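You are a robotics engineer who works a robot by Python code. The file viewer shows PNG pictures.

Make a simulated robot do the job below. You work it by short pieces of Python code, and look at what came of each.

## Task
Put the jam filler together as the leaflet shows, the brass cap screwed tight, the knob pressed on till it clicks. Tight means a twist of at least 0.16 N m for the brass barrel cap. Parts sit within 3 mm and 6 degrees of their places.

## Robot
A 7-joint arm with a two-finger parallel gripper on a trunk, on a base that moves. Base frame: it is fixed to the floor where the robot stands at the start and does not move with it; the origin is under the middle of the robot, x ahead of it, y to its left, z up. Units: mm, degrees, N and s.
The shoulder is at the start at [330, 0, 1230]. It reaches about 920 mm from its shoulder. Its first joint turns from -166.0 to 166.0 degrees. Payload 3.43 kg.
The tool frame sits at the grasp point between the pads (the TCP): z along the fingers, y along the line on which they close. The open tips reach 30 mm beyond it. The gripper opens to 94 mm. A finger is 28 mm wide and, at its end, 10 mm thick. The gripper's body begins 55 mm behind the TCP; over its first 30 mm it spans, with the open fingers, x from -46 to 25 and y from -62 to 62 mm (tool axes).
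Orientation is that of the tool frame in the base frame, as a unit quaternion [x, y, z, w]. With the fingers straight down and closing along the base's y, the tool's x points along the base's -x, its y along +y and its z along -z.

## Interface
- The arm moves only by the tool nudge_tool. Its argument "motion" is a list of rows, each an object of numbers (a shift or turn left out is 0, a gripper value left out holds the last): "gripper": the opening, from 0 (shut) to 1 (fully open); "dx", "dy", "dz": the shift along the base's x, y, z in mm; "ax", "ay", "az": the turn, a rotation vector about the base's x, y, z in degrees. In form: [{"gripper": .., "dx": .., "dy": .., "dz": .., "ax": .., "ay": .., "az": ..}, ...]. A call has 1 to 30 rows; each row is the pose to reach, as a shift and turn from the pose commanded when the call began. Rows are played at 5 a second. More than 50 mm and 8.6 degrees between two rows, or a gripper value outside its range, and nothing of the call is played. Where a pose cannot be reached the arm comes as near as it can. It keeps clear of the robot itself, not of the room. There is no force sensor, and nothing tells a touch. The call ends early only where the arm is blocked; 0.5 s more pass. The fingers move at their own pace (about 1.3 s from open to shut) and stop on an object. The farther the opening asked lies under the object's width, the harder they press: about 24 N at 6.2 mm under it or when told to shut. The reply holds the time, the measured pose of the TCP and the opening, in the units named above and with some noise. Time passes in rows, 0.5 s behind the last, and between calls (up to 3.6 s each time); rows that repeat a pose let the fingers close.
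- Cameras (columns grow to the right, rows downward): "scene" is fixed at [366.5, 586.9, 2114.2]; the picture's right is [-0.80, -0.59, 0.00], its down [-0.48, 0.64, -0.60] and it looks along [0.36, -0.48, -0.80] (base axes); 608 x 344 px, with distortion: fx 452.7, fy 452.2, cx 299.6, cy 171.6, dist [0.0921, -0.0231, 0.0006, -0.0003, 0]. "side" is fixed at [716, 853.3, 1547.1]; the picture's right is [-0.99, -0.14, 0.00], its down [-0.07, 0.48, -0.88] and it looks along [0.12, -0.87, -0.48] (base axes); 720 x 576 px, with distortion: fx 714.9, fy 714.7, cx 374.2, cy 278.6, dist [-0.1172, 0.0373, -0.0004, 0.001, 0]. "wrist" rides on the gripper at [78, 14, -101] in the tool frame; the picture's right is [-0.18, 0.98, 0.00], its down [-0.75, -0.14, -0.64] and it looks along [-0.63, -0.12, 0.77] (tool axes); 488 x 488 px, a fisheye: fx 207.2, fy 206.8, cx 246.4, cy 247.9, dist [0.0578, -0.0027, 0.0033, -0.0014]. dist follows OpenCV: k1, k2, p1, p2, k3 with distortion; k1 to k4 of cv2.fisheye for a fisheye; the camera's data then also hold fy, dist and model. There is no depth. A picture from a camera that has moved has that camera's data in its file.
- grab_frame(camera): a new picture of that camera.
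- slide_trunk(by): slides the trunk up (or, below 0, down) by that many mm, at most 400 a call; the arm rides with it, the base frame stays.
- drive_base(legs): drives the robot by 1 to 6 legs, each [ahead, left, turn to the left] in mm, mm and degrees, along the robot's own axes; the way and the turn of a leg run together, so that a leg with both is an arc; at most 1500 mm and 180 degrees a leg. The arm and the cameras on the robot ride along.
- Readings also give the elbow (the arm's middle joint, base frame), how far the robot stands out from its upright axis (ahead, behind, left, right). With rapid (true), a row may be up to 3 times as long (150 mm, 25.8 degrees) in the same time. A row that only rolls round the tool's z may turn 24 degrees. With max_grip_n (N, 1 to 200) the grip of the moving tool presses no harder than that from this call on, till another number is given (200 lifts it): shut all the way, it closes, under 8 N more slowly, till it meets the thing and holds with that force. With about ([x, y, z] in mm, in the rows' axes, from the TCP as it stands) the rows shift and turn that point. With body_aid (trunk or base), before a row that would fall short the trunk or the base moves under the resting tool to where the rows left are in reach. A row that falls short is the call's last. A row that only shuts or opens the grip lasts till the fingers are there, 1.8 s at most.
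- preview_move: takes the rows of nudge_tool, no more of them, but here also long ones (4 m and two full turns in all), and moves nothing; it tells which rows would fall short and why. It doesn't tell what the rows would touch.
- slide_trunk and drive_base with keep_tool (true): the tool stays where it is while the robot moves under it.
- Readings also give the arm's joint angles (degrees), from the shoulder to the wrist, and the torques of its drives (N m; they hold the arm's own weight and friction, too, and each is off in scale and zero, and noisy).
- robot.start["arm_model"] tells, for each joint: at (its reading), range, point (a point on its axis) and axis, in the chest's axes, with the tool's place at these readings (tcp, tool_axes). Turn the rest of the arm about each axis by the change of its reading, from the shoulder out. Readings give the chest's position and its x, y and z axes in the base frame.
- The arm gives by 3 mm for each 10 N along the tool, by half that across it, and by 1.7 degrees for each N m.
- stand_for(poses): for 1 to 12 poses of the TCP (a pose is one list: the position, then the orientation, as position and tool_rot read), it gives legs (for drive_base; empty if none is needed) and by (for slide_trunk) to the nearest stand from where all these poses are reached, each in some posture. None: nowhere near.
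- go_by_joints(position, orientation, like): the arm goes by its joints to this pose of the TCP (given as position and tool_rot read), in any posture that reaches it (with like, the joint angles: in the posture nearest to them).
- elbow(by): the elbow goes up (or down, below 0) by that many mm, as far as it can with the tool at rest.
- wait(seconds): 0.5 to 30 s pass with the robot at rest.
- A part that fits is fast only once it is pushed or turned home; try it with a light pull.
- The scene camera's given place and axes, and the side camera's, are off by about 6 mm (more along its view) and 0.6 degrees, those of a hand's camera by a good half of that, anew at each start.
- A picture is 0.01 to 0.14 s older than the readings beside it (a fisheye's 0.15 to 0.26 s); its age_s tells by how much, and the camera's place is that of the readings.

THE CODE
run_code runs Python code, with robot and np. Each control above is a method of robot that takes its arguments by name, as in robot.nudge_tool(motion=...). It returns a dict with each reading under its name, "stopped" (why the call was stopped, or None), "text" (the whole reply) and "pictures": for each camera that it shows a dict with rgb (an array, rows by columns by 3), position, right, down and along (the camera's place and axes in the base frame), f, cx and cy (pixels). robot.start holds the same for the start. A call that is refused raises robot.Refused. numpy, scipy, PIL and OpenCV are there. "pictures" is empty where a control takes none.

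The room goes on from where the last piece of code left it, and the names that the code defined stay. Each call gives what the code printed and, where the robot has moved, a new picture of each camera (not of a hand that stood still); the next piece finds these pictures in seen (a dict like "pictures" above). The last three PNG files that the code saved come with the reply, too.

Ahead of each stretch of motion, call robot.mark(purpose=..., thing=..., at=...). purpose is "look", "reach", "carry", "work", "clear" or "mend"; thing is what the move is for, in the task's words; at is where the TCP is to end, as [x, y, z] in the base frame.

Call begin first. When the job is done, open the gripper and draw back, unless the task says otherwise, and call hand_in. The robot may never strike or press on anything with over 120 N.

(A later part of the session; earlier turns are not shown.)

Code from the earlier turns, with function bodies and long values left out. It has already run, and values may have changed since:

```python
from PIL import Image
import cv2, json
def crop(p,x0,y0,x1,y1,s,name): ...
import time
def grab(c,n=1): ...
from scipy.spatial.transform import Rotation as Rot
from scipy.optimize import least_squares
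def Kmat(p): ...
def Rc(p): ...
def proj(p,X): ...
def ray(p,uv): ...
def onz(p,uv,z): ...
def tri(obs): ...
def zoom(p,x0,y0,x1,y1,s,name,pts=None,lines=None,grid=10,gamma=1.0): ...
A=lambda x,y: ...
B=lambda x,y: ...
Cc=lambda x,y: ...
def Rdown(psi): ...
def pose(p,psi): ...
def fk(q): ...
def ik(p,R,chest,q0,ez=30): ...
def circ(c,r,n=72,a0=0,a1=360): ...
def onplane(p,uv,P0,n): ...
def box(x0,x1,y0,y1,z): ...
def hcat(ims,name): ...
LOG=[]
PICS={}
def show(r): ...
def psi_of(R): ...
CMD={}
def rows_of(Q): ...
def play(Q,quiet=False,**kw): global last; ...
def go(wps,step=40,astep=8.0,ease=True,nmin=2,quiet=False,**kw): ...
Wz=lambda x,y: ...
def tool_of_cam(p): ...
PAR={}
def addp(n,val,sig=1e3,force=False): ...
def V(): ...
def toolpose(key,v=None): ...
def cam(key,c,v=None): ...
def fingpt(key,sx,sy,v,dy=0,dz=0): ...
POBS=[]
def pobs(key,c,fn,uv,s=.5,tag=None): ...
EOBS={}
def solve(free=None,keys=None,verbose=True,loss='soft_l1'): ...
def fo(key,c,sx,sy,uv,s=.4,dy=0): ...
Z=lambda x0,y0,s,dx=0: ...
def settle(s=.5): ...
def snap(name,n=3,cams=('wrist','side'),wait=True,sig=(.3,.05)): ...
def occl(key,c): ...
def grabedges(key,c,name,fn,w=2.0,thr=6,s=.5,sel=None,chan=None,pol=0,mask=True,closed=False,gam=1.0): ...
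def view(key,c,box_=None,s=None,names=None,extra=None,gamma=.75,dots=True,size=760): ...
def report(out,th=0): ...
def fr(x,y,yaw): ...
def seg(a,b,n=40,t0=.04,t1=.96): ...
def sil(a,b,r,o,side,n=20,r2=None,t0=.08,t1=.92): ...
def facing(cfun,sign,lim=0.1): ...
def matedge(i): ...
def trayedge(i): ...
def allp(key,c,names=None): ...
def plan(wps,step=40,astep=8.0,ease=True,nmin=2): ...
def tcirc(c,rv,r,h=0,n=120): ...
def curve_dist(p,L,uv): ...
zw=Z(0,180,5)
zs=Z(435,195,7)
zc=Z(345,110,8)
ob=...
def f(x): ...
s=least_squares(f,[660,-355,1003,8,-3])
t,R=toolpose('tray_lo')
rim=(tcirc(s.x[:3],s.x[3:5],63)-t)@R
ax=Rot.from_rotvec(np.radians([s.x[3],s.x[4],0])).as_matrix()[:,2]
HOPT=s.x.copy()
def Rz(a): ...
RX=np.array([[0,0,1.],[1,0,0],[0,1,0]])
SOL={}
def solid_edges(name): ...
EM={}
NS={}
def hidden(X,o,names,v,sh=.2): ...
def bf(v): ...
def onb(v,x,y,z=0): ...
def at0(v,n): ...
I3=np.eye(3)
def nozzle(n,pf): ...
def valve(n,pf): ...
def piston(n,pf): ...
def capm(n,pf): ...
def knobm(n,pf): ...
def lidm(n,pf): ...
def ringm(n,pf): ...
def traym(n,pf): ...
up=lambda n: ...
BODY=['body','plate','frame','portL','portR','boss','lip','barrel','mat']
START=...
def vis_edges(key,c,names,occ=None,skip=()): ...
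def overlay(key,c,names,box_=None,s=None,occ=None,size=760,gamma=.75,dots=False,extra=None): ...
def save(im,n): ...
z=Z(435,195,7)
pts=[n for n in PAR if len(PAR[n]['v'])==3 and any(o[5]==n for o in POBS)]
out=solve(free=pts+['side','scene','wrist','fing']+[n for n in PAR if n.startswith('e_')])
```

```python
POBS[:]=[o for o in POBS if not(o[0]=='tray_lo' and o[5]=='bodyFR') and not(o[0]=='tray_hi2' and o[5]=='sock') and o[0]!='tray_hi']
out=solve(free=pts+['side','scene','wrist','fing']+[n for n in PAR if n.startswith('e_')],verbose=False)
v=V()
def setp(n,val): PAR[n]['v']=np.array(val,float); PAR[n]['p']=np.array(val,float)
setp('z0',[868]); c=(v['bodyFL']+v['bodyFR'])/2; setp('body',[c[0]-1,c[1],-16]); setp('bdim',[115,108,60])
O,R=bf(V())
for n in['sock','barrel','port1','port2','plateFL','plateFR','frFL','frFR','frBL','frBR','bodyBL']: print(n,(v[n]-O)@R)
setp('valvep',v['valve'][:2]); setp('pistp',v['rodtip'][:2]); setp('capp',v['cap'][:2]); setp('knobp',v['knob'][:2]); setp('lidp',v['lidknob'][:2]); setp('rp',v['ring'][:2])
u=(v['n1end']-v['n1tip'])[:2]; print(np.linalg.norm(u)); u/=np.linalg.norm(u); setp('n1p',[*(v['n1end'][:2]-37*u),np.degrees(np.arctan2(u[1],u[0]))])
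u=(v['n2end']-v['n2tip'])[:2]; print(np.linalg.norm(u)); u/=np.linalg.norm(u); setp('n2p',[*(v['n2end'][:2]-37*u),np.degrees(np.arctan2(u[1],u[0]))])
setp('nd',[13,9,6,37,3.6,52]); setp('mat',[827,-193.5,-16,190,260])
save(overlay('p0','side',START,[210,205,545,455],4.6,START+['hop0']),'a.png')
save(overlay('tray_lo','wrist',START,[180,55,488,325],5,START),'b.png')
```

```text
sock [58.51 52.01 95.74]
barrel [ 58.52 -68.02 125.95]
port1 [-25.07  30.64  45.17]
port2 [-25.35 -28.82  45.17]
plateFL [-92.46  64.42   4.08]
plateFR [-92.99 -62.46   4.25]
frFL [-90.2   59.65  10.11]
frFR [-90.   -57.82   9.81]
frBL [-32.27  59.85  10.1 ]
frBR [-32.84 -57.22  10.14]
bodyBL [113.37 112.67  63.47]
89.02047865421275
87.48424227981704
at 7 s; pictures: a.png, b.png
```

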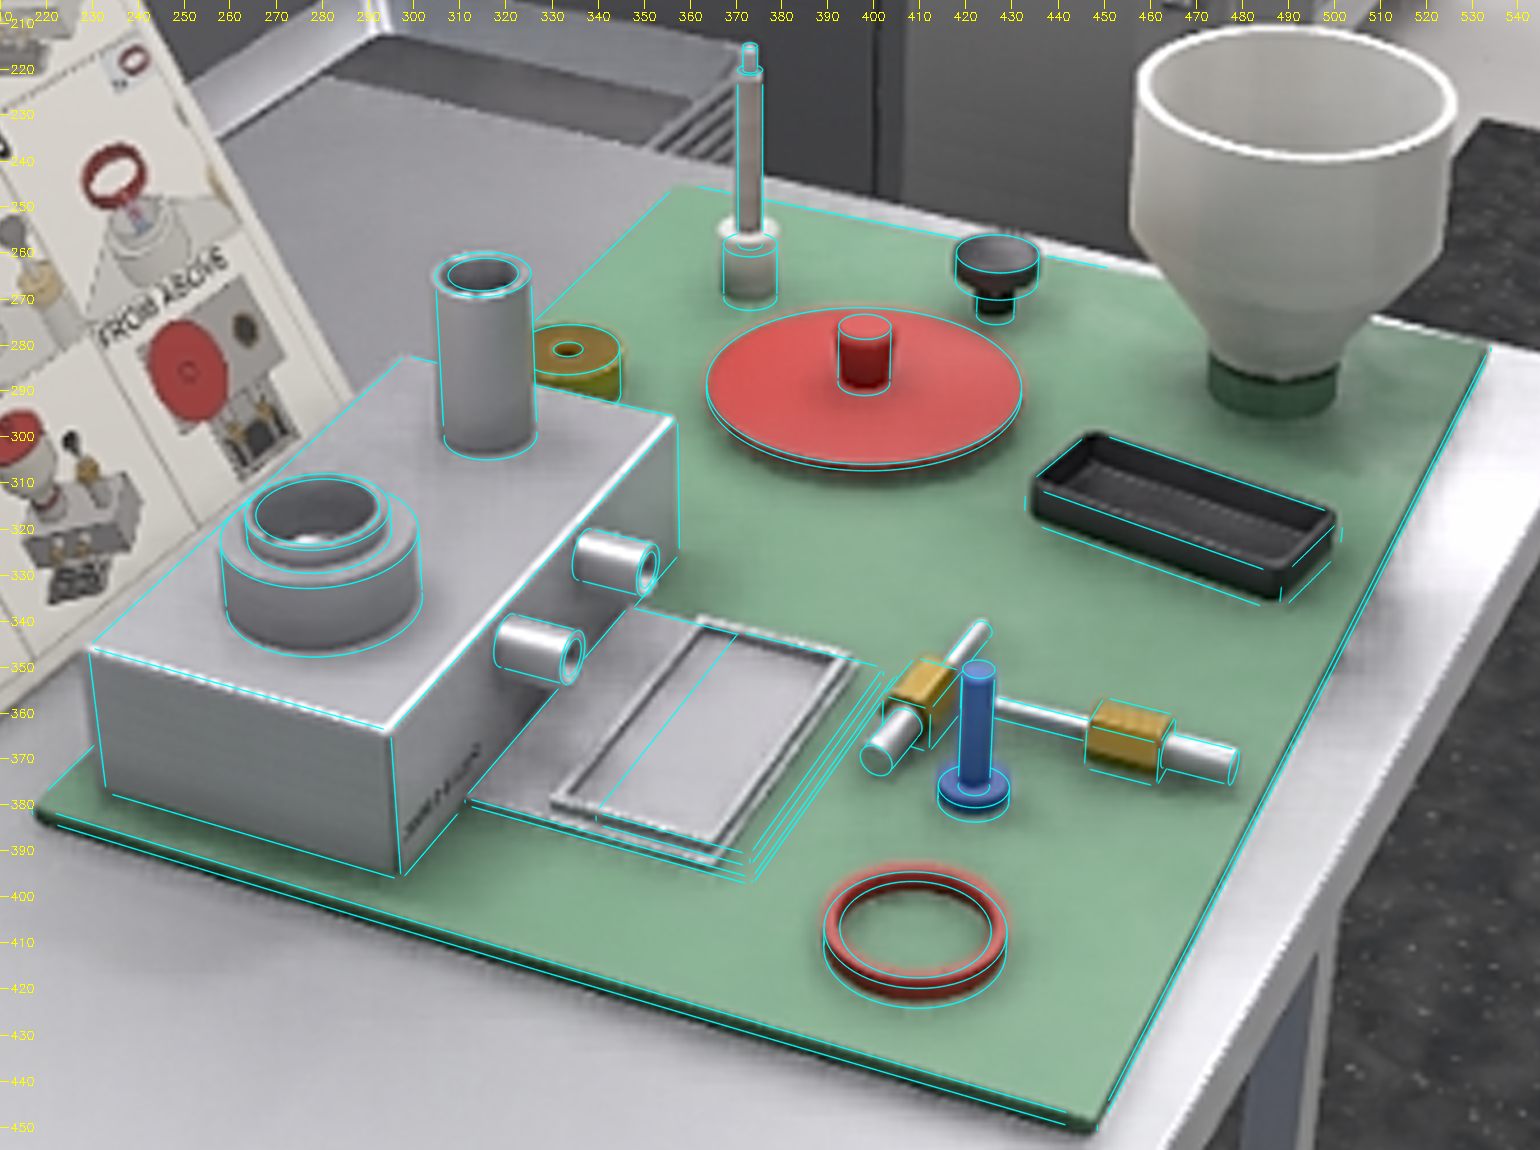

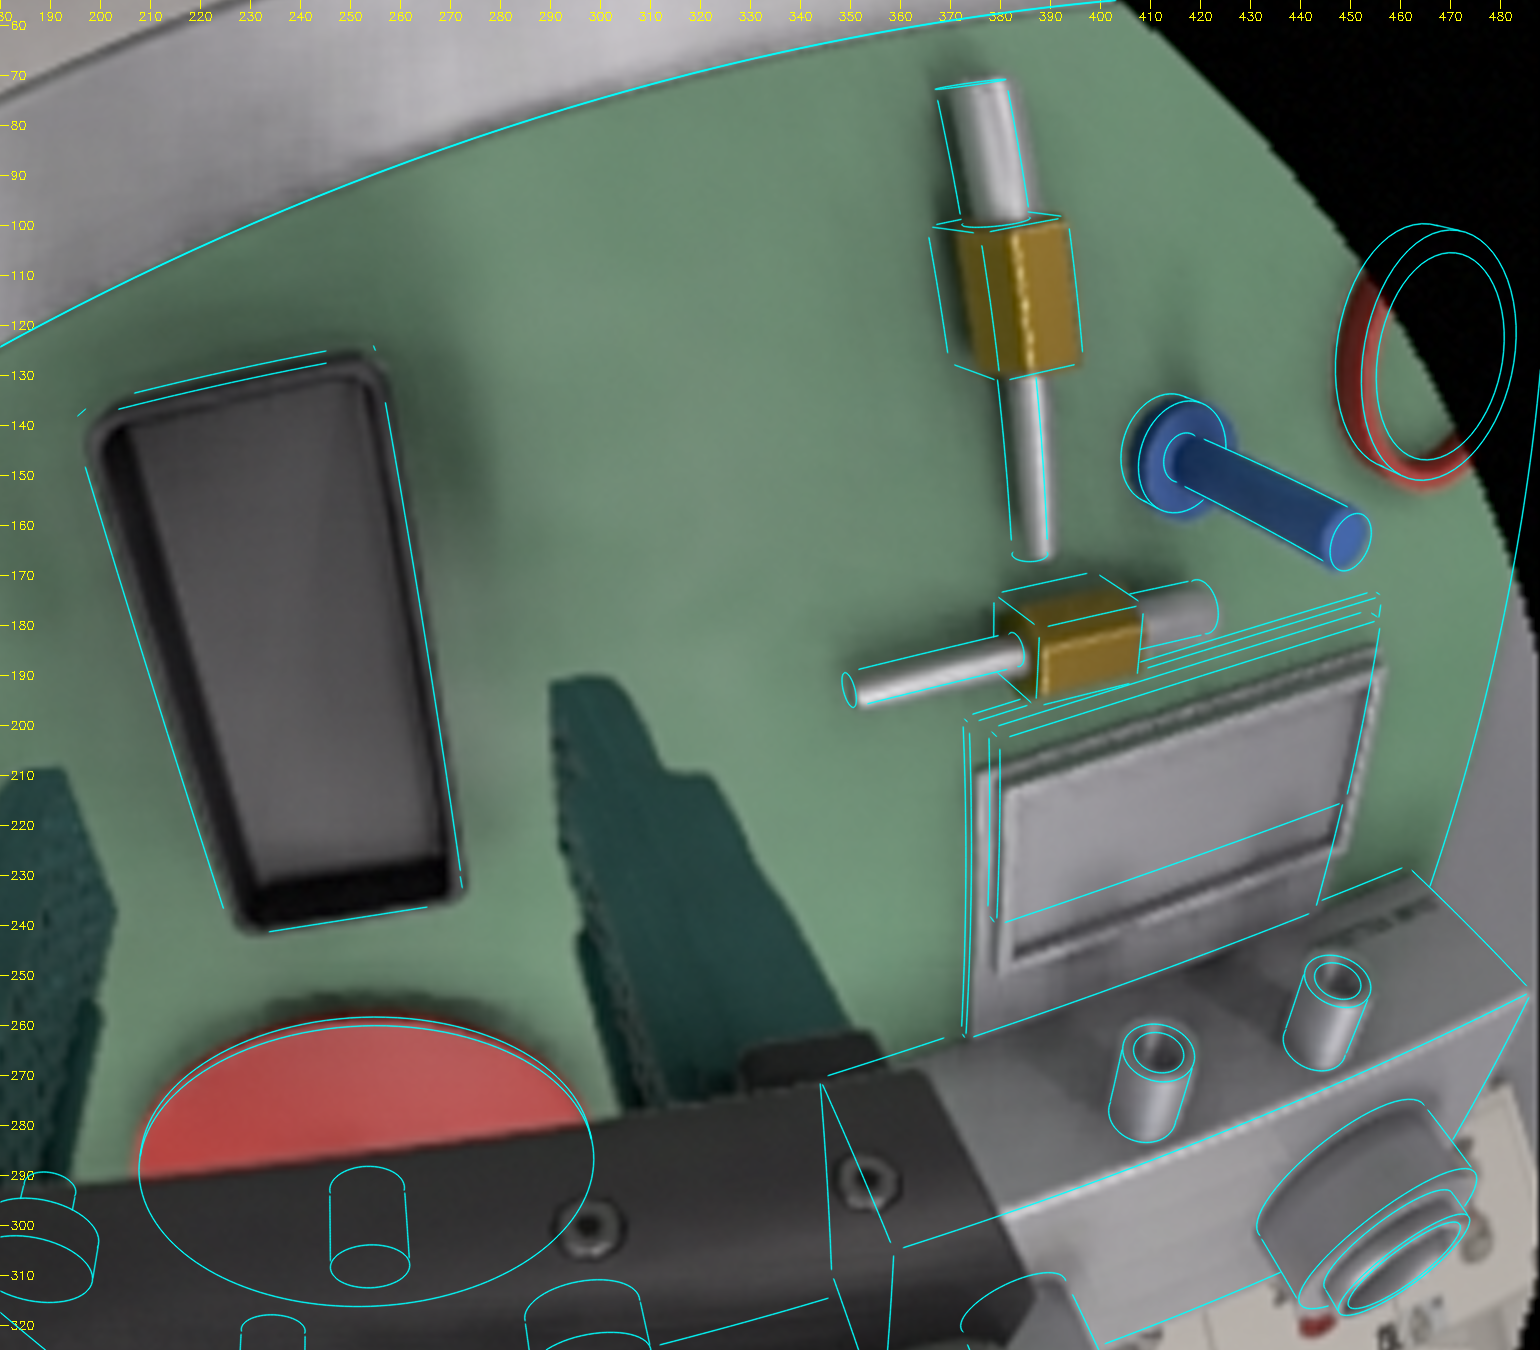

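```python
_solid_edges=solid_edges
HEX={}
def solid_edges(name):
    if name not in HEX: return _solid_edges(name)
    f=SOL[name][1]; E={}
    def cor(v,i,k):
        O,R,d=f(v); a=np.radians(60*i+HEX[name](v)); r=d[0]/np.cos(np.pi/6); return O+R@np.array([r*np.cos(a),r*np.sin(a),d[k]])
    for i in range(6):
        E['%s.l%d'%(name,i)]=lambda v,o,i=i:seg(cor(v,i,1),cor(v,i,2),24,.1,.9)
        for k in(1,2): E['%s.e%d%d'%(name,i,k)]=lambda v,o,i=i,k=k:seg(cor(v,i,k),cor(v,i+1,k),8,.2,.8)
    return E
def nozzle(n,pf,roll=lambda v:0):
    SOL[n+'B']=('cyl',lambda v:(pf(v)[0],pf(v)[1]@RX,(v['nd'][1],-v['nd'][0],v['nd'][0]))); HEX[n+'B']=roll
    SOL[n+'S']=('cyl',lambda v:(pf(v)[0],pf(v)[1]@RX,(v['nd'][2],v['nd'][0],v['nd'][3])))
    SOL[n+'T']=('cyl',lambda v:(pf(v)[0],pf(v)[1]@RX,(v['nd'][4],-v['nd'][5],-v['nd'][0]))); return [n+'B',n+'S',n+'T']
for n in('n1','n2'): nozzle(n,lambda v,n=n:(at0(v,n+'p')+[0,0,v['nd'][1]],Rz(v[n+'p'][2])))
setp('z0',[870.5]); setp('bdim',[115,108,58]); setp('plate',[92.5,63.5,2]); setp('frame',[-61.3,30,60,7.5]); setp('ports',[29.6,43,25,9.3,6.5]); setp('sockp',[58.5,52,33,26,24,35,20.5]); setp('barp',[58.5,-68,17,123.5,12.5])
setp('nd',[12.5,8.7,6,37,3.6,52]); setp('vd',[12,6,5.3,50]); setp('pd',[12.5,28,5.2,105,3,116]); setp('cd',[21,18,6]); setp('kd',[8,15,17.5,27]); setp('ld',[65,6,9,11,34]); setp('rd',[29,7.5,24]); setp('td',[54,24,14]); PAR['n2p']['v'][1]+=.7
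def fitedges(key,c,names,occ=None,w=1.3,skip=(),s=.6,thr=8,only=None,**kw):
    n=0
    for k in [k for k in EOBS if k[:2]==(key,c) and k[2].split('.')[0] in names]: del EOBS[k]
    VE=vis_edges(key,c,names,occ,skip); p=cam(key,c)
    ALL=vis_edges(key,c,[a for a in (occ or names) if a!='hop0'],occ) if occ else VE
    Qs={en:proj(p,X[ok]) for en,(fn,X,ok) in ALL.items()}
    for en,(fn,X,ok) in VE.items():
        if only and not any(a in en for a in only): continue
        q=proj(p,X); oth=[Qs[e] for e in Qs if e!=en]
        if oth:
            oth=np.vstack(oth); dmin=np.sqrt(((q[:,None]-oth[None])**2).sum(2).min(1)); ok=ok&(dmin>kw.get('sep',1.9))
        n+=grabedges(key,c,en,fn,w=w,thr=thr,s=s,sel=lambda X_,q_,i:ok[i],mask=kw.get('mask',True))
    return n
_occl=occl; _oc={}
def occl(key,c):
    if (key,c) not in _oc: _oc[(key,c)]=_occl(key,c)
    return _oc[(key,c)]
PICS['p0']['r']['finger_gap']=93.9
t0=time.time()
for it in range(2):
    for key_,c in[('p0','side'),('p0','scene'),('tray_hi2','wrist'),('tray_lo','wrist')]:
        print(key_,c,fitedges(key_,c,START,START+['hop0'],w=1.6 if it==0 else 1.2,s=.6 if c!='scene' else 1.,skip=('mat.',) if c=='scene' else ()))
    out=solve(verbose=False)
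print(time.time()-t0)
for n in PAR:
    if n not in pts and 'sd' in PAR[n] and PAR[n]['sd'].max()<500: print(n,PAR[n]['v'],'+-',PAR[n]['sd'])
save(overlay('p0','side',START,[210,205,545,455],4.6,START+['hop0'],dots=True),'a.png')
save(overlay('tray_lo','wrist',START,[180,55,488,325],5,START,dots=True),'b.png')
```

```text
p0 side 1185
p0 scene 298
tray_hi2 wrist 723
tray_lo wrist 834
p0 side 1104
p0 scene 318
tray_hi2 wrist 768
tray_lo wrist 803
120.57884526252747
side [-1.55  3.25  6.11 -0.1   0.29 -0.12] +- [2.32 1.44 4.39 0.05 0.1  0.07]
scene [-3.01  1.38 -0.25 -0.51 -0.03 -0.1 ] +- [4.44 4.33 5.19 0.17 0.17 0.13]
wrist [ 1.25  0.03  2.2   0.05  0.15 -0.01] +- [0.78 0.65 0.88 0.1  0.1  0.1 ]
fing [13.5   0.69 29.9   0.16 -0.13] +- [0.15 0.21 0.59 0.58 0.71]
e_p1 [-0.02  0.03 -0.06 -0.    0.   -0.  ] +- [0.28 0.3  0.28 0.06 0.06 0.06]
e_p0 [ 0.   -0.07  0.16  0.   -0.    0.  ] +- [0.28 0.3  0.28 0.06 0.06 0.06]
e_tray_hi [0. 0. 0. 0. 0. 0.] +- [1.  1.  1.  0.2 0.2 0.2]
e_tray_hi2 [ 0.03  0.05 -0.08  0.    0.    0.  ] +- [0.29 0.3  0.28 0.05 0.05 0.05]
z0 [869.42] +- [1.14]
mat [ 824.95 -192.62  -15.85  188.26  256.4 ] +- [1.06 0.98 0.12 0.74 0.98]
e_tray_lo [-1.44 -1.5  -0.21 -0.   -0.04  0.03] +- [0.37 0.37 0.49 0.09 0.08 0.06]
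body [916.63 -78.47 -15.81] +- [1.27 1.12 0.12]
bdim [117.35 108.02  57.55] +- [0.55 0.43 0.29]
plate [138.22  65.51   0.78] +- [55.88  0.66  0.24]
frame [-61.2   27.81  57.97   6.49] +- [0.31 0.15 0.27 0.22]
sockp [59.44 50.21 32.53 27.37 23.81 35.27 20.68] +- [0.3  0.28 0.18 0.2  0.31 2.7  0.49]
barp [ 59.06 -69.3   17.63 123.16  13.92] +- [0.32 0.36 0.18 0.76 0.52]
n1p [791.31 -68.81  71.48] +- [1.12 1.93 0.24]
n2p [697.65 -67.04 162.94] +- [1.87 1.15 0.23]
valvep [764.81 -44.68] +- [0.94 1.09]
vd [12.42  7.27  5.71 50.74] +- [0.14 0.23 0.07 0.3 ]
pistp [ 889.91 -392.25] +- [1.33 1.5 ]
capp [ 952.06 -300.13] +- [1.61 1.89]
cd [23.68 15.18  4.93] +- [0.51 1.03 0.6 ]
knobp [ 783.16 -391.84] +- [1.08 1.5 ]
kd [ 9.   17.39 18.69 26.65] +- [1.09 0.93 0.45 0.75]
lidp [ 829.29 -302.8 ] +- [1.09 0.98]
rp [776.71  33.91] +- [1.02 1.3 ]
rd [29.38  8.25 25.04] +- [0.16 0.18 0.17]
trp [ 699.44 -221.54  -26.98] +- [0.75 0.84 0.17]
td [53.94 23.89 15.81] +- [0.24 0.12 0.26]
at 7 s; pictures: a.png, b.png
```

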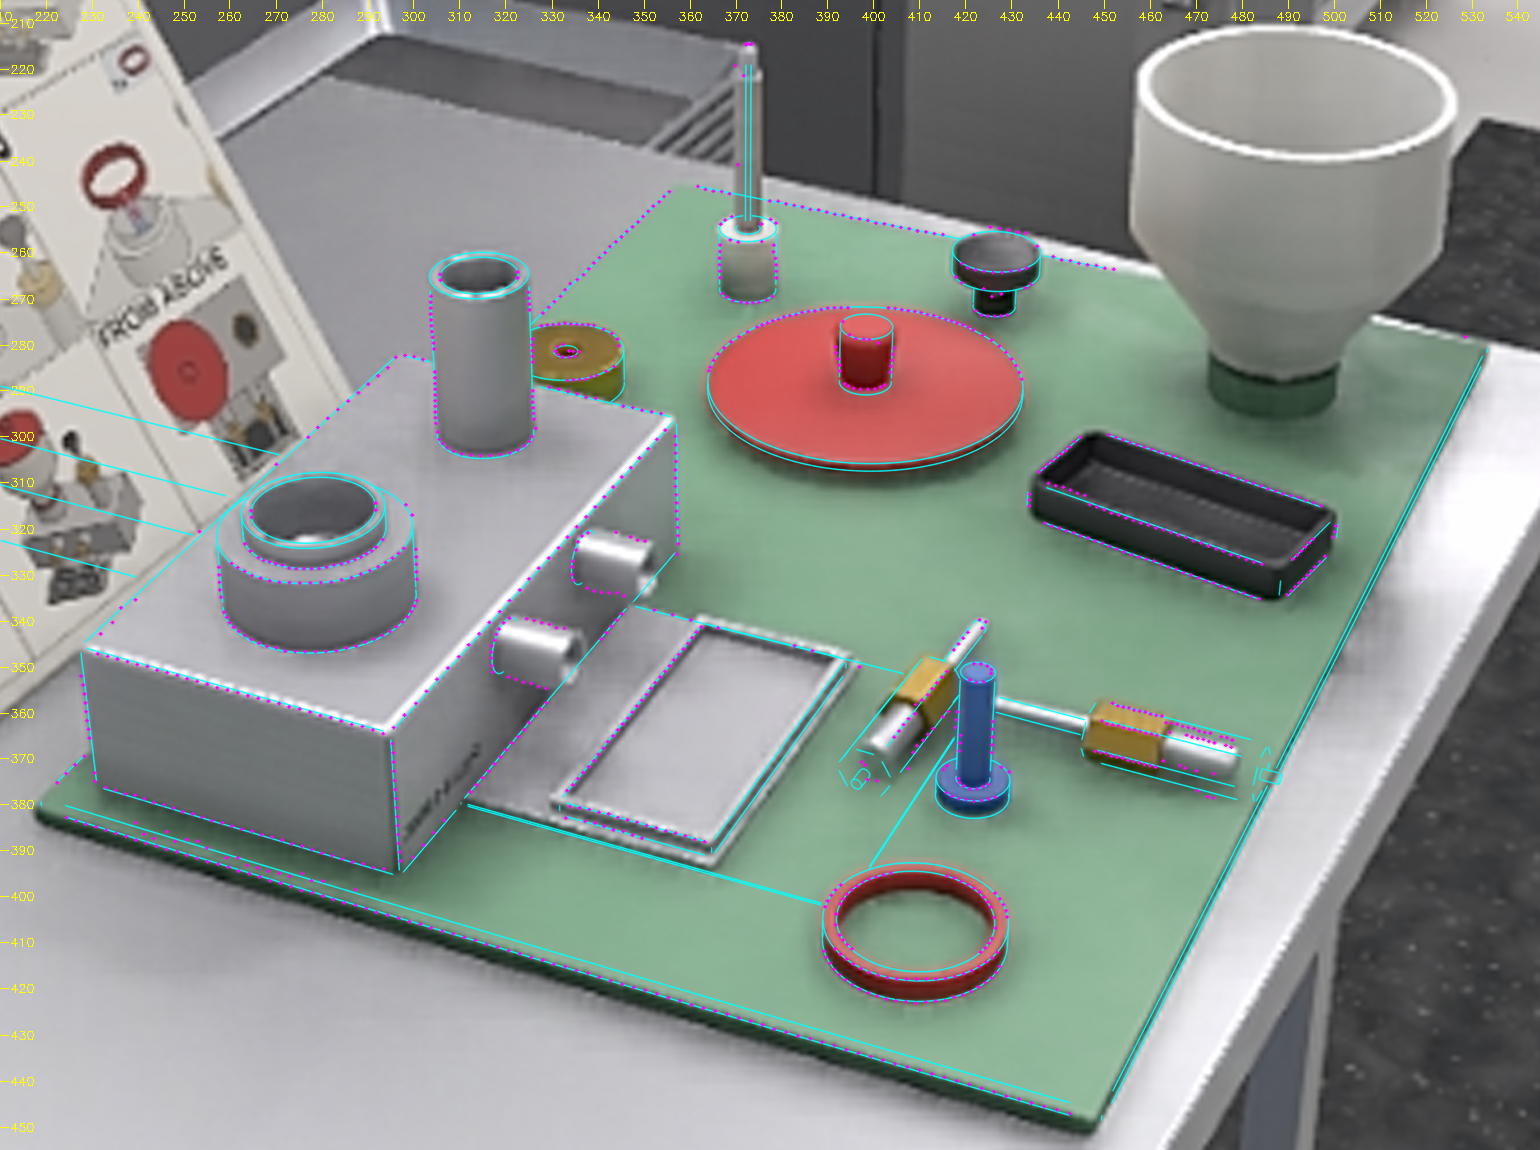

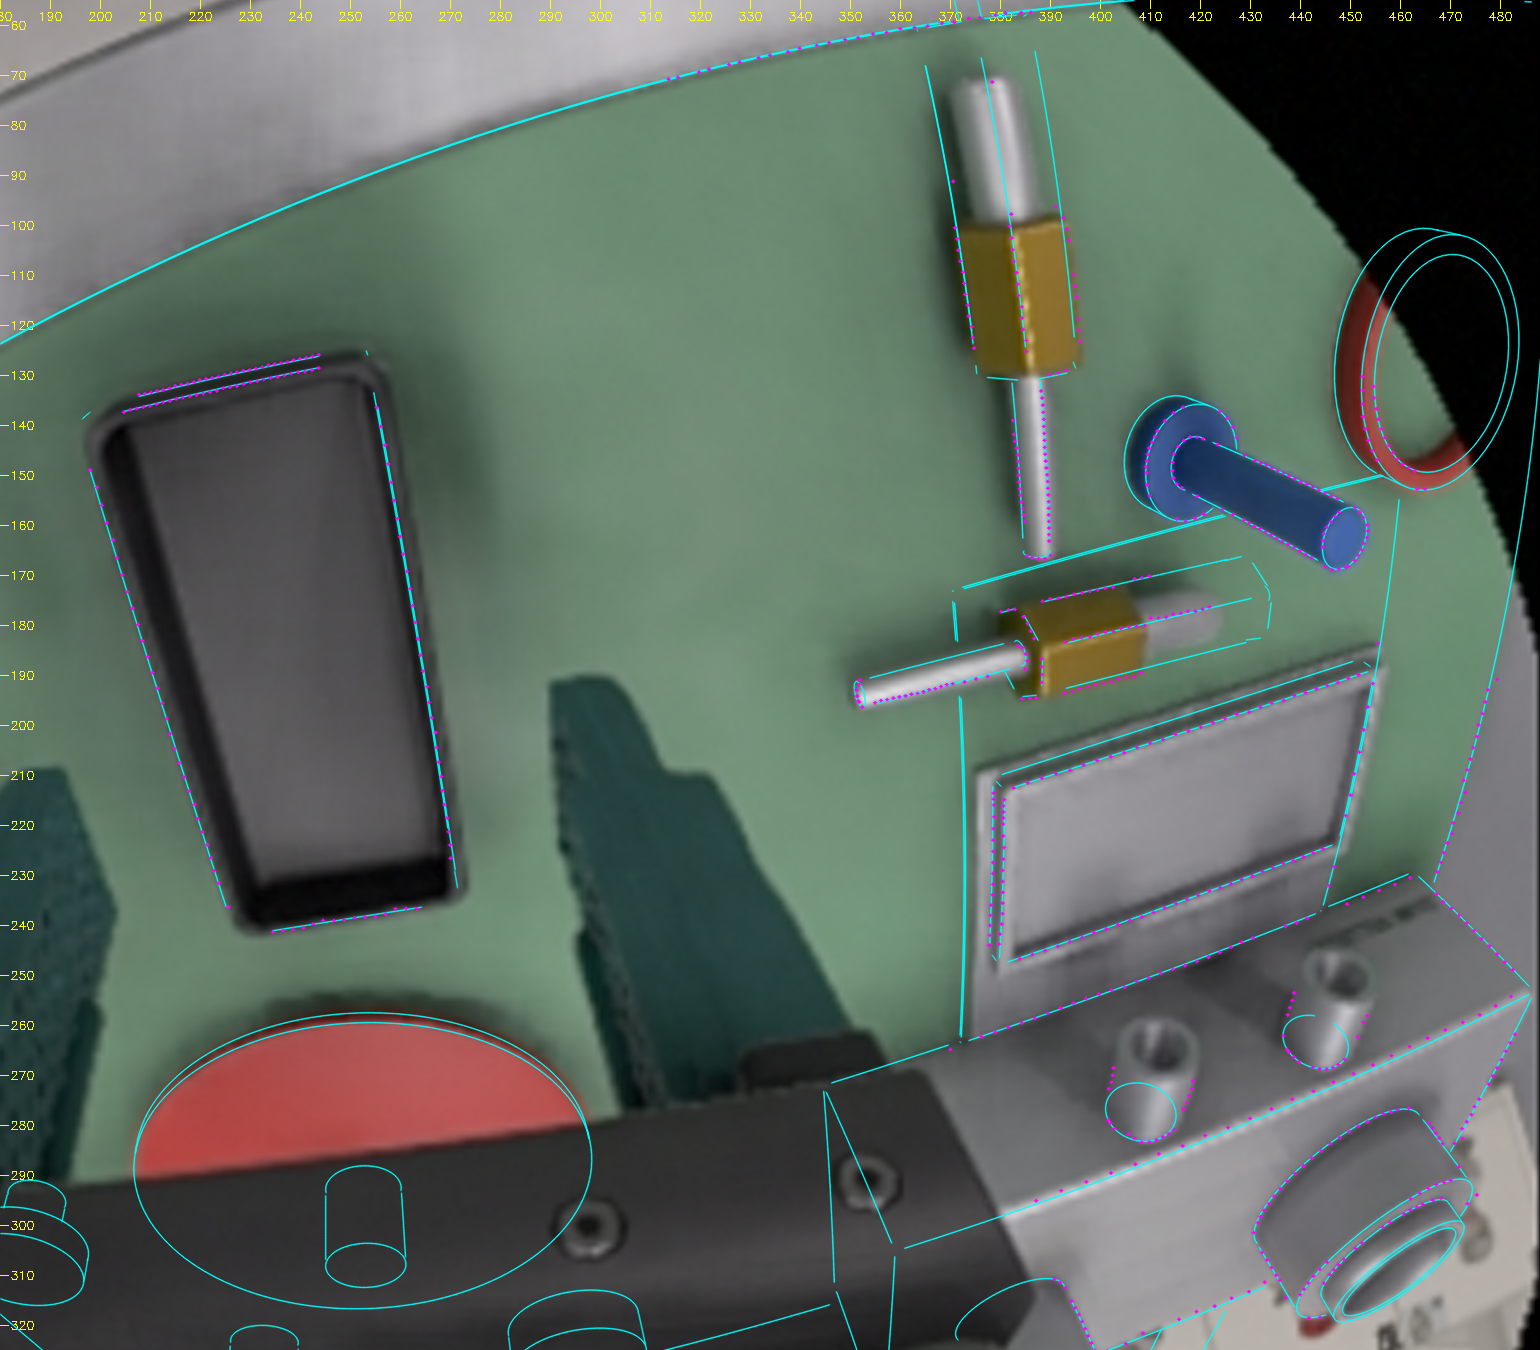

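```python
def prior(n,val,s): setp(n,val); PAR[n]['s']=np.ones(len(val))*np.array(s,float)
prior('plate',[92.5,63.5,2],.7); prior('ports',[29.6,43,24,9.3,6.5],[1,1,1,.5,.5]); prior('nd',[12.5,8.7,6,37,3.6,52],[.6,.5,.4,1,.4,1]); prior('pd',[12.5,28,5.2,106,3,117],[.6,1.5,.5,2,.4,2])
prior('cd',[22,18,6],[1,2,.7]); prior('kd',[8,16,18,27],1.5); prior('ld',[66,7,10,11,34],[1.5,1.5,1.5,1,2]); prior('sockp',[59.4,50.2,32.5,27.4,23.8,35.3,20.6],1); prior('frame',[-61.2,30,60,7.5],[1,.7,.7,1])
setp('n1p',[786.5,-85.3,71]); setp('n2p',[713.8,-72,163.3])
for k in [k for k in EOBS if k[2].split('.')[0] in('n1B','n1S','n1T','n2B','n2S','n2T','plate','frame','portL','portR','pistR','pistT')]: del EOBS[k]
go([([699.4,-221.5,907.5],-27.0)],step=25); d=snap('tray_at')
save(overlay('tray_at','wrist',START,[130,80,488,330],4.2,START),'a.png')
```

```text
{'stopped': None, 't': 8.2, 'position': [699.1, -220.3, 907.8], 'tool_rot': [0.234, 0.972, 0.001, -0.001], 'finger_gap': 67.9, 'joint angles': [83.7, 90.3, -114.8, 137.7, 71.5, -73.3, 83.7], 'joint torques': [0.18, 13.01, 9.07, 4.3, -0.97, -0.06, 0.15], 'elbow': [444.2, -423.4, 1218.9]}
cmd [ 699.4 -221.5  907.5] -27.0 err [-0.3  1.2  0.3] rot err [ 0.14  0.08 -0.07]
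tool by cam [ 699.08 -220.86  907.93] - cmd [-0.32  0.64  0.43] - reading [-0.02 -0.56 -0.17] rot [ 0.02 -0.04 -0.05] gap 67.9
at 9 s; pictures: scene, wrist, side, a.png
```

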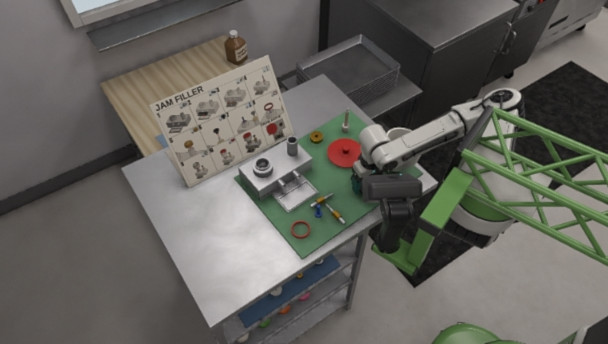

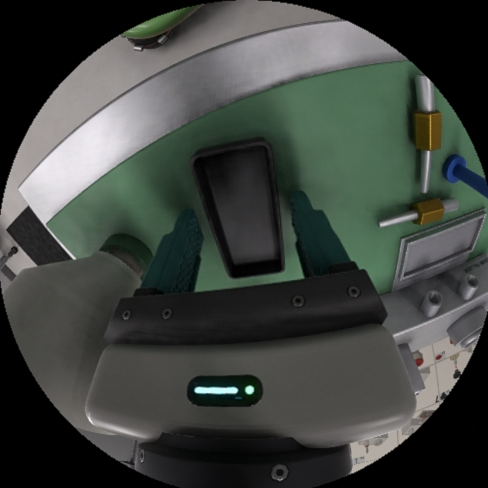

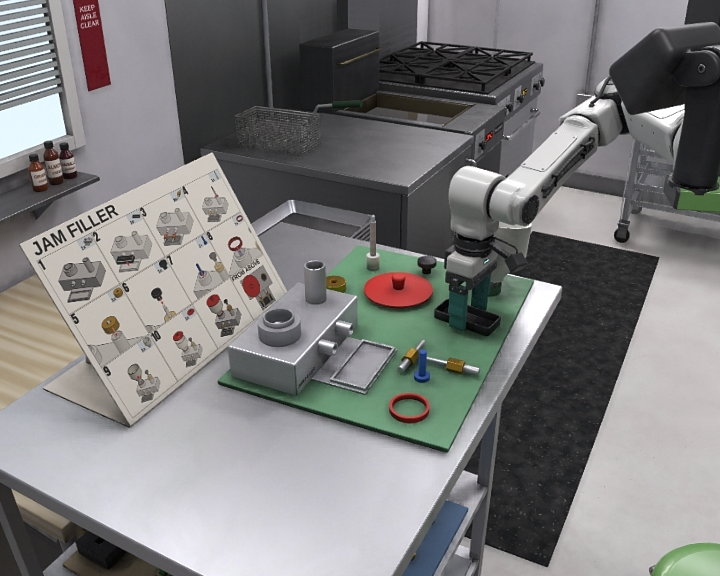

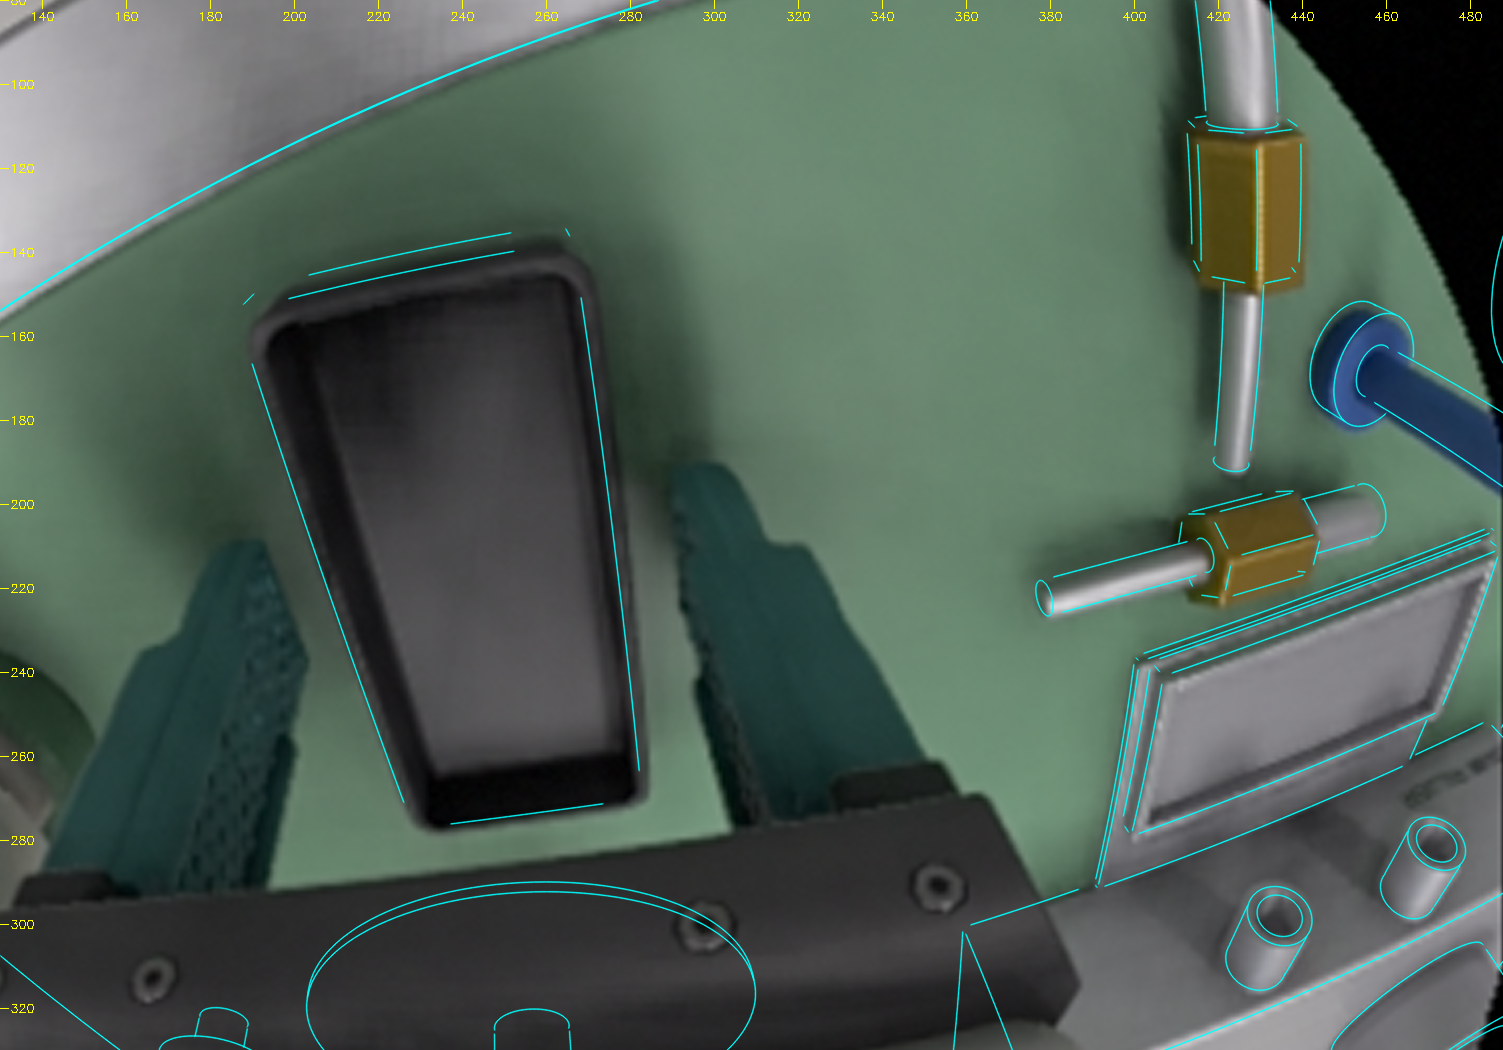

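```python
def grip(g,force=None,quiet=False):
    kw={} if force is None else dict(max_grip_n=force)
    return play([np.r_[CMD['p'],CMD['psi'],g]],quiet=quiet,**kw)
grip(0,14); d=snap('tray_grip',wait=False)
save(overlay('tray_grip','wrist',['tray'],[150,110,340,300],6),'a.png')
```

```text
{'stopped': None, 't': 10.1, 'position': [699.2, -220.0, 908.3], 'tool_rot': [0.233, 0.972, 0.001, -0.001], 'finger_gap': 49.2, 'joint angles': [83.7, 90.3, -114.7, 137.7, 71.5, -73.3, 83.6], 'joint torques': [-0.79, 13.25, 8.48, 3.55, -0.86, -0.11, 0.21], 'elbow': [444.2, -423.4, 1218.9]}
cmd [ 699.4 -221.5  907.5] -27.0 err [-0.2  1.5  0.8] rot err [0.14 0.08 0.04]
tool by cam [ 699.26 -220.54  908.16] - cmd [-0.14  0.96  0.66] - reading [ 0.06 -0.54 -0.14] rot [ 0.07 -0.02 -0.02] gap 49.2
at 10 s; pictures: scene, wrist, side, a.png
```

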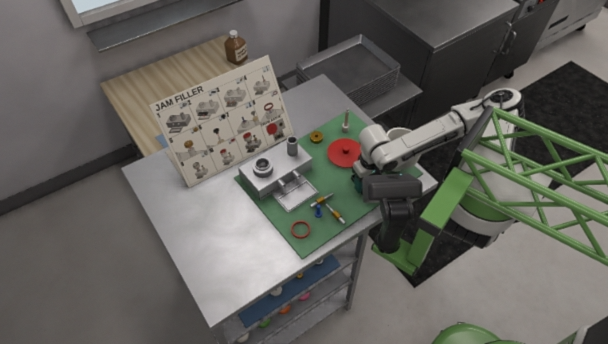

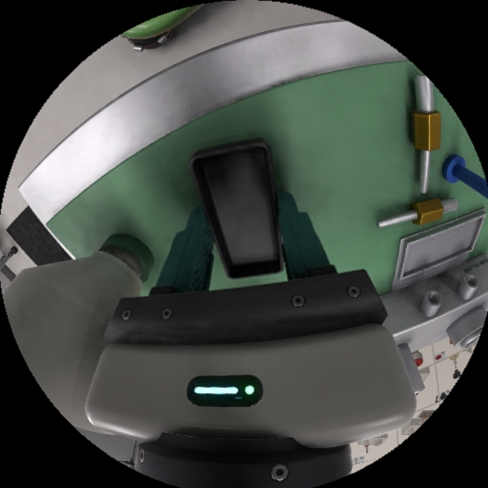

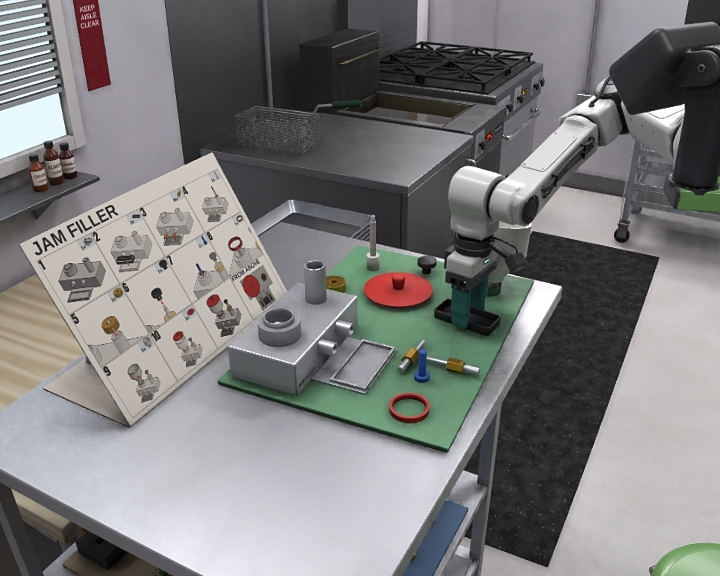

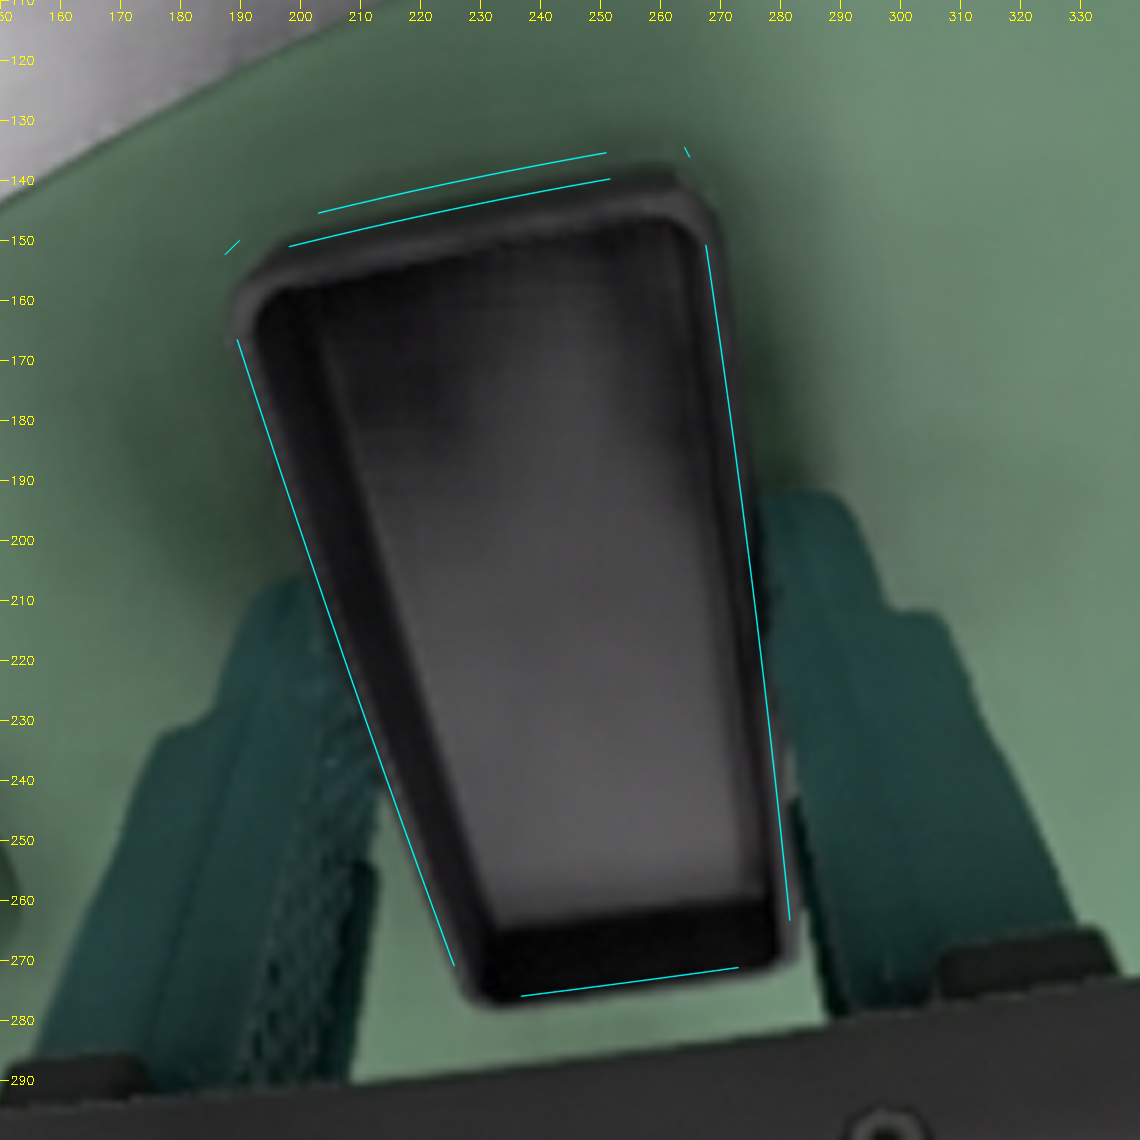

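```python
def boxpts(x0,x1,y0,y1,z0,z1,d=5):
    g=[np.linspace(a,b,max(2,int(abs(b-a)/d)+1)) for a,b in((x0,x1),(y0,y1),(z0,z1))]; P_=np.array(np.meshgrid(*g)).reshape(3,-1).T
    on=np.zeros(len(P_),bool)
    for k,(a,b) in enumerate(((x0,x1),(y0,y1),(z0,z1))): on|=(P_[:,k]==g[k][0])|(P_[:,k]==g[k][-1])
    return P_[on]
def cylpts(r,z0,z1,d=5): return np.vstack([circ([0,0,z],r,max(12,int(6.3*r/d))) for z in np.linspace(z0,z1,max(2,int(abs(z1-z0)/d)+1))])
HB=np.vstack([boxpts(-28,28,-52,52,-110,-55,8),boxpts(-47,-25,-35,35,-110,-70,8),boxpts(61,95,-3,31,-119,-84,8),boxpts(30,70,5,23,-135,-112,8),cylpts(40,-160,-110,12),cylpts(85,-260,-160,20)])
def handpts(g): return np.vstack([HB]+[boxpts(-14,14,s*g/2,s*(g/2+11),5,30,3.5) for s in(-1,1)]+[boxpts(-14,14,s*g/2,s*(g/2+18),-55,8,5) for s in(-1,1)])
def sdist(X,n,v):
    kind,f=SOL[n]; O,R,d=f(v); P_=(X-O)@R
    if kind=='box': q=np.c_[np.maximum(d[0]-P_[:,0],P_[:,0]-d[1]),np.maximum(d[2]-P_[:,1],P_[:,1]-d[3]),np.maximum(d[4]-P_[:,2],P_[:,2]-d[5])]
    else:
        rr=np.hypot(P_[:,0],P_[:,1]); a=rr-d[0]*(1.15 if n in HEX else 1)
        if len(d)>3: a=np.maximum(a,d[3]-rr)
        q=np.c_[a,np.maximum(d[1]-P_[:,2],P_[:,2]-d[2])]
    return np.linalg.norm(np.maximum(q,0),axis=1)+np.minimum(q.max(1),0)
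HR=Rot.from_rotvec(np.radians([HOPT[3],HOPT[4],0])).as_matrix()
SOL['hopA']=('cyl',lambda v:(HOPT[:3],HR,(63.5,-64,0,58))); SOL['hopB']=('cyl',lambda v:(HOPT[:3],HR,(48,-100,-64))); SOL['hopC']=('cyl',lambda v:(np.array([666,-340,869.]),I3,(30,0,45)))
lt,lr,lb=[PAR[k]['v'] for k in('leafTL','leafTR','leafBL')]; e1=(lr-lt)/np.linalg.norm(lr-lt); e2=lb-lt; e2-=e1*(e2@e1); Ll=np.linalg.norm(e2); e2/=Ll
SOL['leaf']=('box',lambda v:(lt,np.c_[e1,e2,np.cross(e1,e2)],(0,np.linalg.norm(lr-lt),0,Ll,-4,4)))
WORLD=[n for n in START]+['hopA','hopB','hopC','leaf']
def clear(Q,held=None,ignore=(),th=15,tilt=None):
    v=V(); Q=np.vstack([np.r_[CMD['p'],CMD['psi'],CMD['g']],Q]); best={}; gap=LOG[-1][1]['finger_gap']
    for i in range(len(Q)-1):
        for u in(.25,.5,.75,1):
            q=Q[i]*(1-u)+Q[i+1]*u; R=Rdown(q[3]).as_matrix(); g=gap if held is not None else max(Q[i,4],Q[i+1,4],Q[max(i-2,0),4])
            for tag,P_ in(('hand',handpts(g)),('held',held)):
                if P_ is None: continue
                X=P_@R.T+q[:3]
                for n in WORLD:
                    if n in ignore: continue
                    dd=sdist(X,n,v).min()
                    if dd<best.get((tag,n),(th,))[0]: best[(tag,n)]=(dd,i+u)
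    print('rows',len(Q)-1,'clearance:',', '.join('%s-%s %.1f@%.1f'%(k[0],k[1],b[0],b[1]) for k,b in sorted(best.items(),key=lambda x:x[1][0])))
    pv=robot.preview_move(motion=rows_of(Q[1:31]))['text'] if PREV else ''
    if pv: print(pv)
    return best
PREV=False
v=V(); yaw=v['body'][2]; seat=onb(v,-61.2,0,2); print(seat,yaw)
robot.mark(purpose='carry',thing='drip tray',at=[float(seat[0]),float(seat[1]),910])
Q=plan([([703,-212,950],-24),([770,-160,985],20),([845,-80,975],64),([seat[0]-.3,seat[1]-1.1,932],yaw+90)])
b=clear(Q,boxpts(-56,54,-25,25,22,38),['tray'])
```

```text
[857.74 -61.8  871.42] -15.806864434767961
rows 15 clearance: hand-portR 3.3@14.2, held-mat 5.4@0.2, hand-portL 7.6@15.0, held-portL 11.3@13.5, held-portR 12.2@15.0, hand-mat 13.4@0.2
at 10 s; pictures: none, as the robot has not moved
```

```python
Q=plan([([703,-212,950],-24),([770,-155,985],20),([850,-66,975],69),([seat[0]-.3,seat[1]-1.1,932],yaw+90)])
b=clear(Q,boxpts(-56,54,-25,25,22,38),['tray'])
assert min(x[0] for x in b.values())>5
play(Q); d=snap('tray_over',sig=(.7,.1))
NOTRAY=[n for n in START if n!='tray']
save(overlay('tray_over','wrist',NOTRAY,[20,40,470,330],3.4,NOTRAY),'a.png')
save(overlay('tray_over','side',['frame','plate'],[310,290,420,405],9,BODY),'b.png')
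```

```text
rows 16 clearance: hand-portR 4.9@15.2, held-mat 5.2@0.2, hand-portL 7.6@16.0, held-portR 12.2@16.0, held-portL 12.2@16.0, hand-mat 13.2@0.2
Traceback (most recent call last):
  File "code27", line 4, in <module>
    assert min(x[0] for x in b.values())>5
           ^^^^^^^^^^^^^^^^^^^^^^^^^^^^^^^
AssertionError
at 10 s; pictures: none, as the robot has not moved
```

```python
Q=np.vstack([plan([([703,-212,950],-24),([770,-155,985],20),([853,-65,978],71),([seat[0]-.3,seat[1]-.6,950],yaw+90)],ease=True),[np.r_[seat[0]-.3,seat[1]-.6,938,yaw+90,0],np.r_[seat[0]-.3,seat[1]-.6,930,yaw+90,0]]])
b=clear(Q,boxpts(-56,54,-25,25,22,38),['tray'])
assert min(x[0] for x in b.values())>4.5
play(Q); d=snap('tray_over',sig=(.7,.1))
NOTRAY=[n for n in START if n!='tray']
save(overlay('tray_over','wrist',NOTRAY,[20,40,470,330],3.4,NOTRAY),'a.png')
save(overlay('tray_over','side',['frame','plate'],[310,290,420,405],9,BODY),'b.png')
```

```text
rows 18 clearance: held-mat 5.1@0.2, hand-portR 5.9@17.8, hand-portL 7.2@17.8, held-portR 12.3@16.0, held-portL 12.3@16.0, hand-mat 13.1@0.2
{'stopped': None, 't': 14.1, 'position': [859.1, -64.8, 930.5], 'tool_rot': [-0.602, 0.798, 0.003, 0.003], 'finger_gap': 49.2, 'joint angles': [48.7, 91.4, -106.6, 115.1, 84.1, -74.0, -7.0], 'joint torques': [-0.95, 15.6, 10.71, 2.27, -1.03, -0.05, 0.19], 'elbow': [640.7, -314.9, 1228.7]}
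cmd [857.44 -62.4  930.  ] 74.19313556523204 err [ 1.66 -2.4   0.5 ] rot err [ 0.48 -0.07 -0.13]
tool by cam [860.48 -63.43 929.8 ] - cmd [ 3.03 -1.03 -0.2 ] - reading [ 1.48  1.37 -0.9 ] rot [ 0.41 -0.16 -0.2 ] gap 49.2
at 15 s; pictures: scene, wrist, side, a.png, b.png
```

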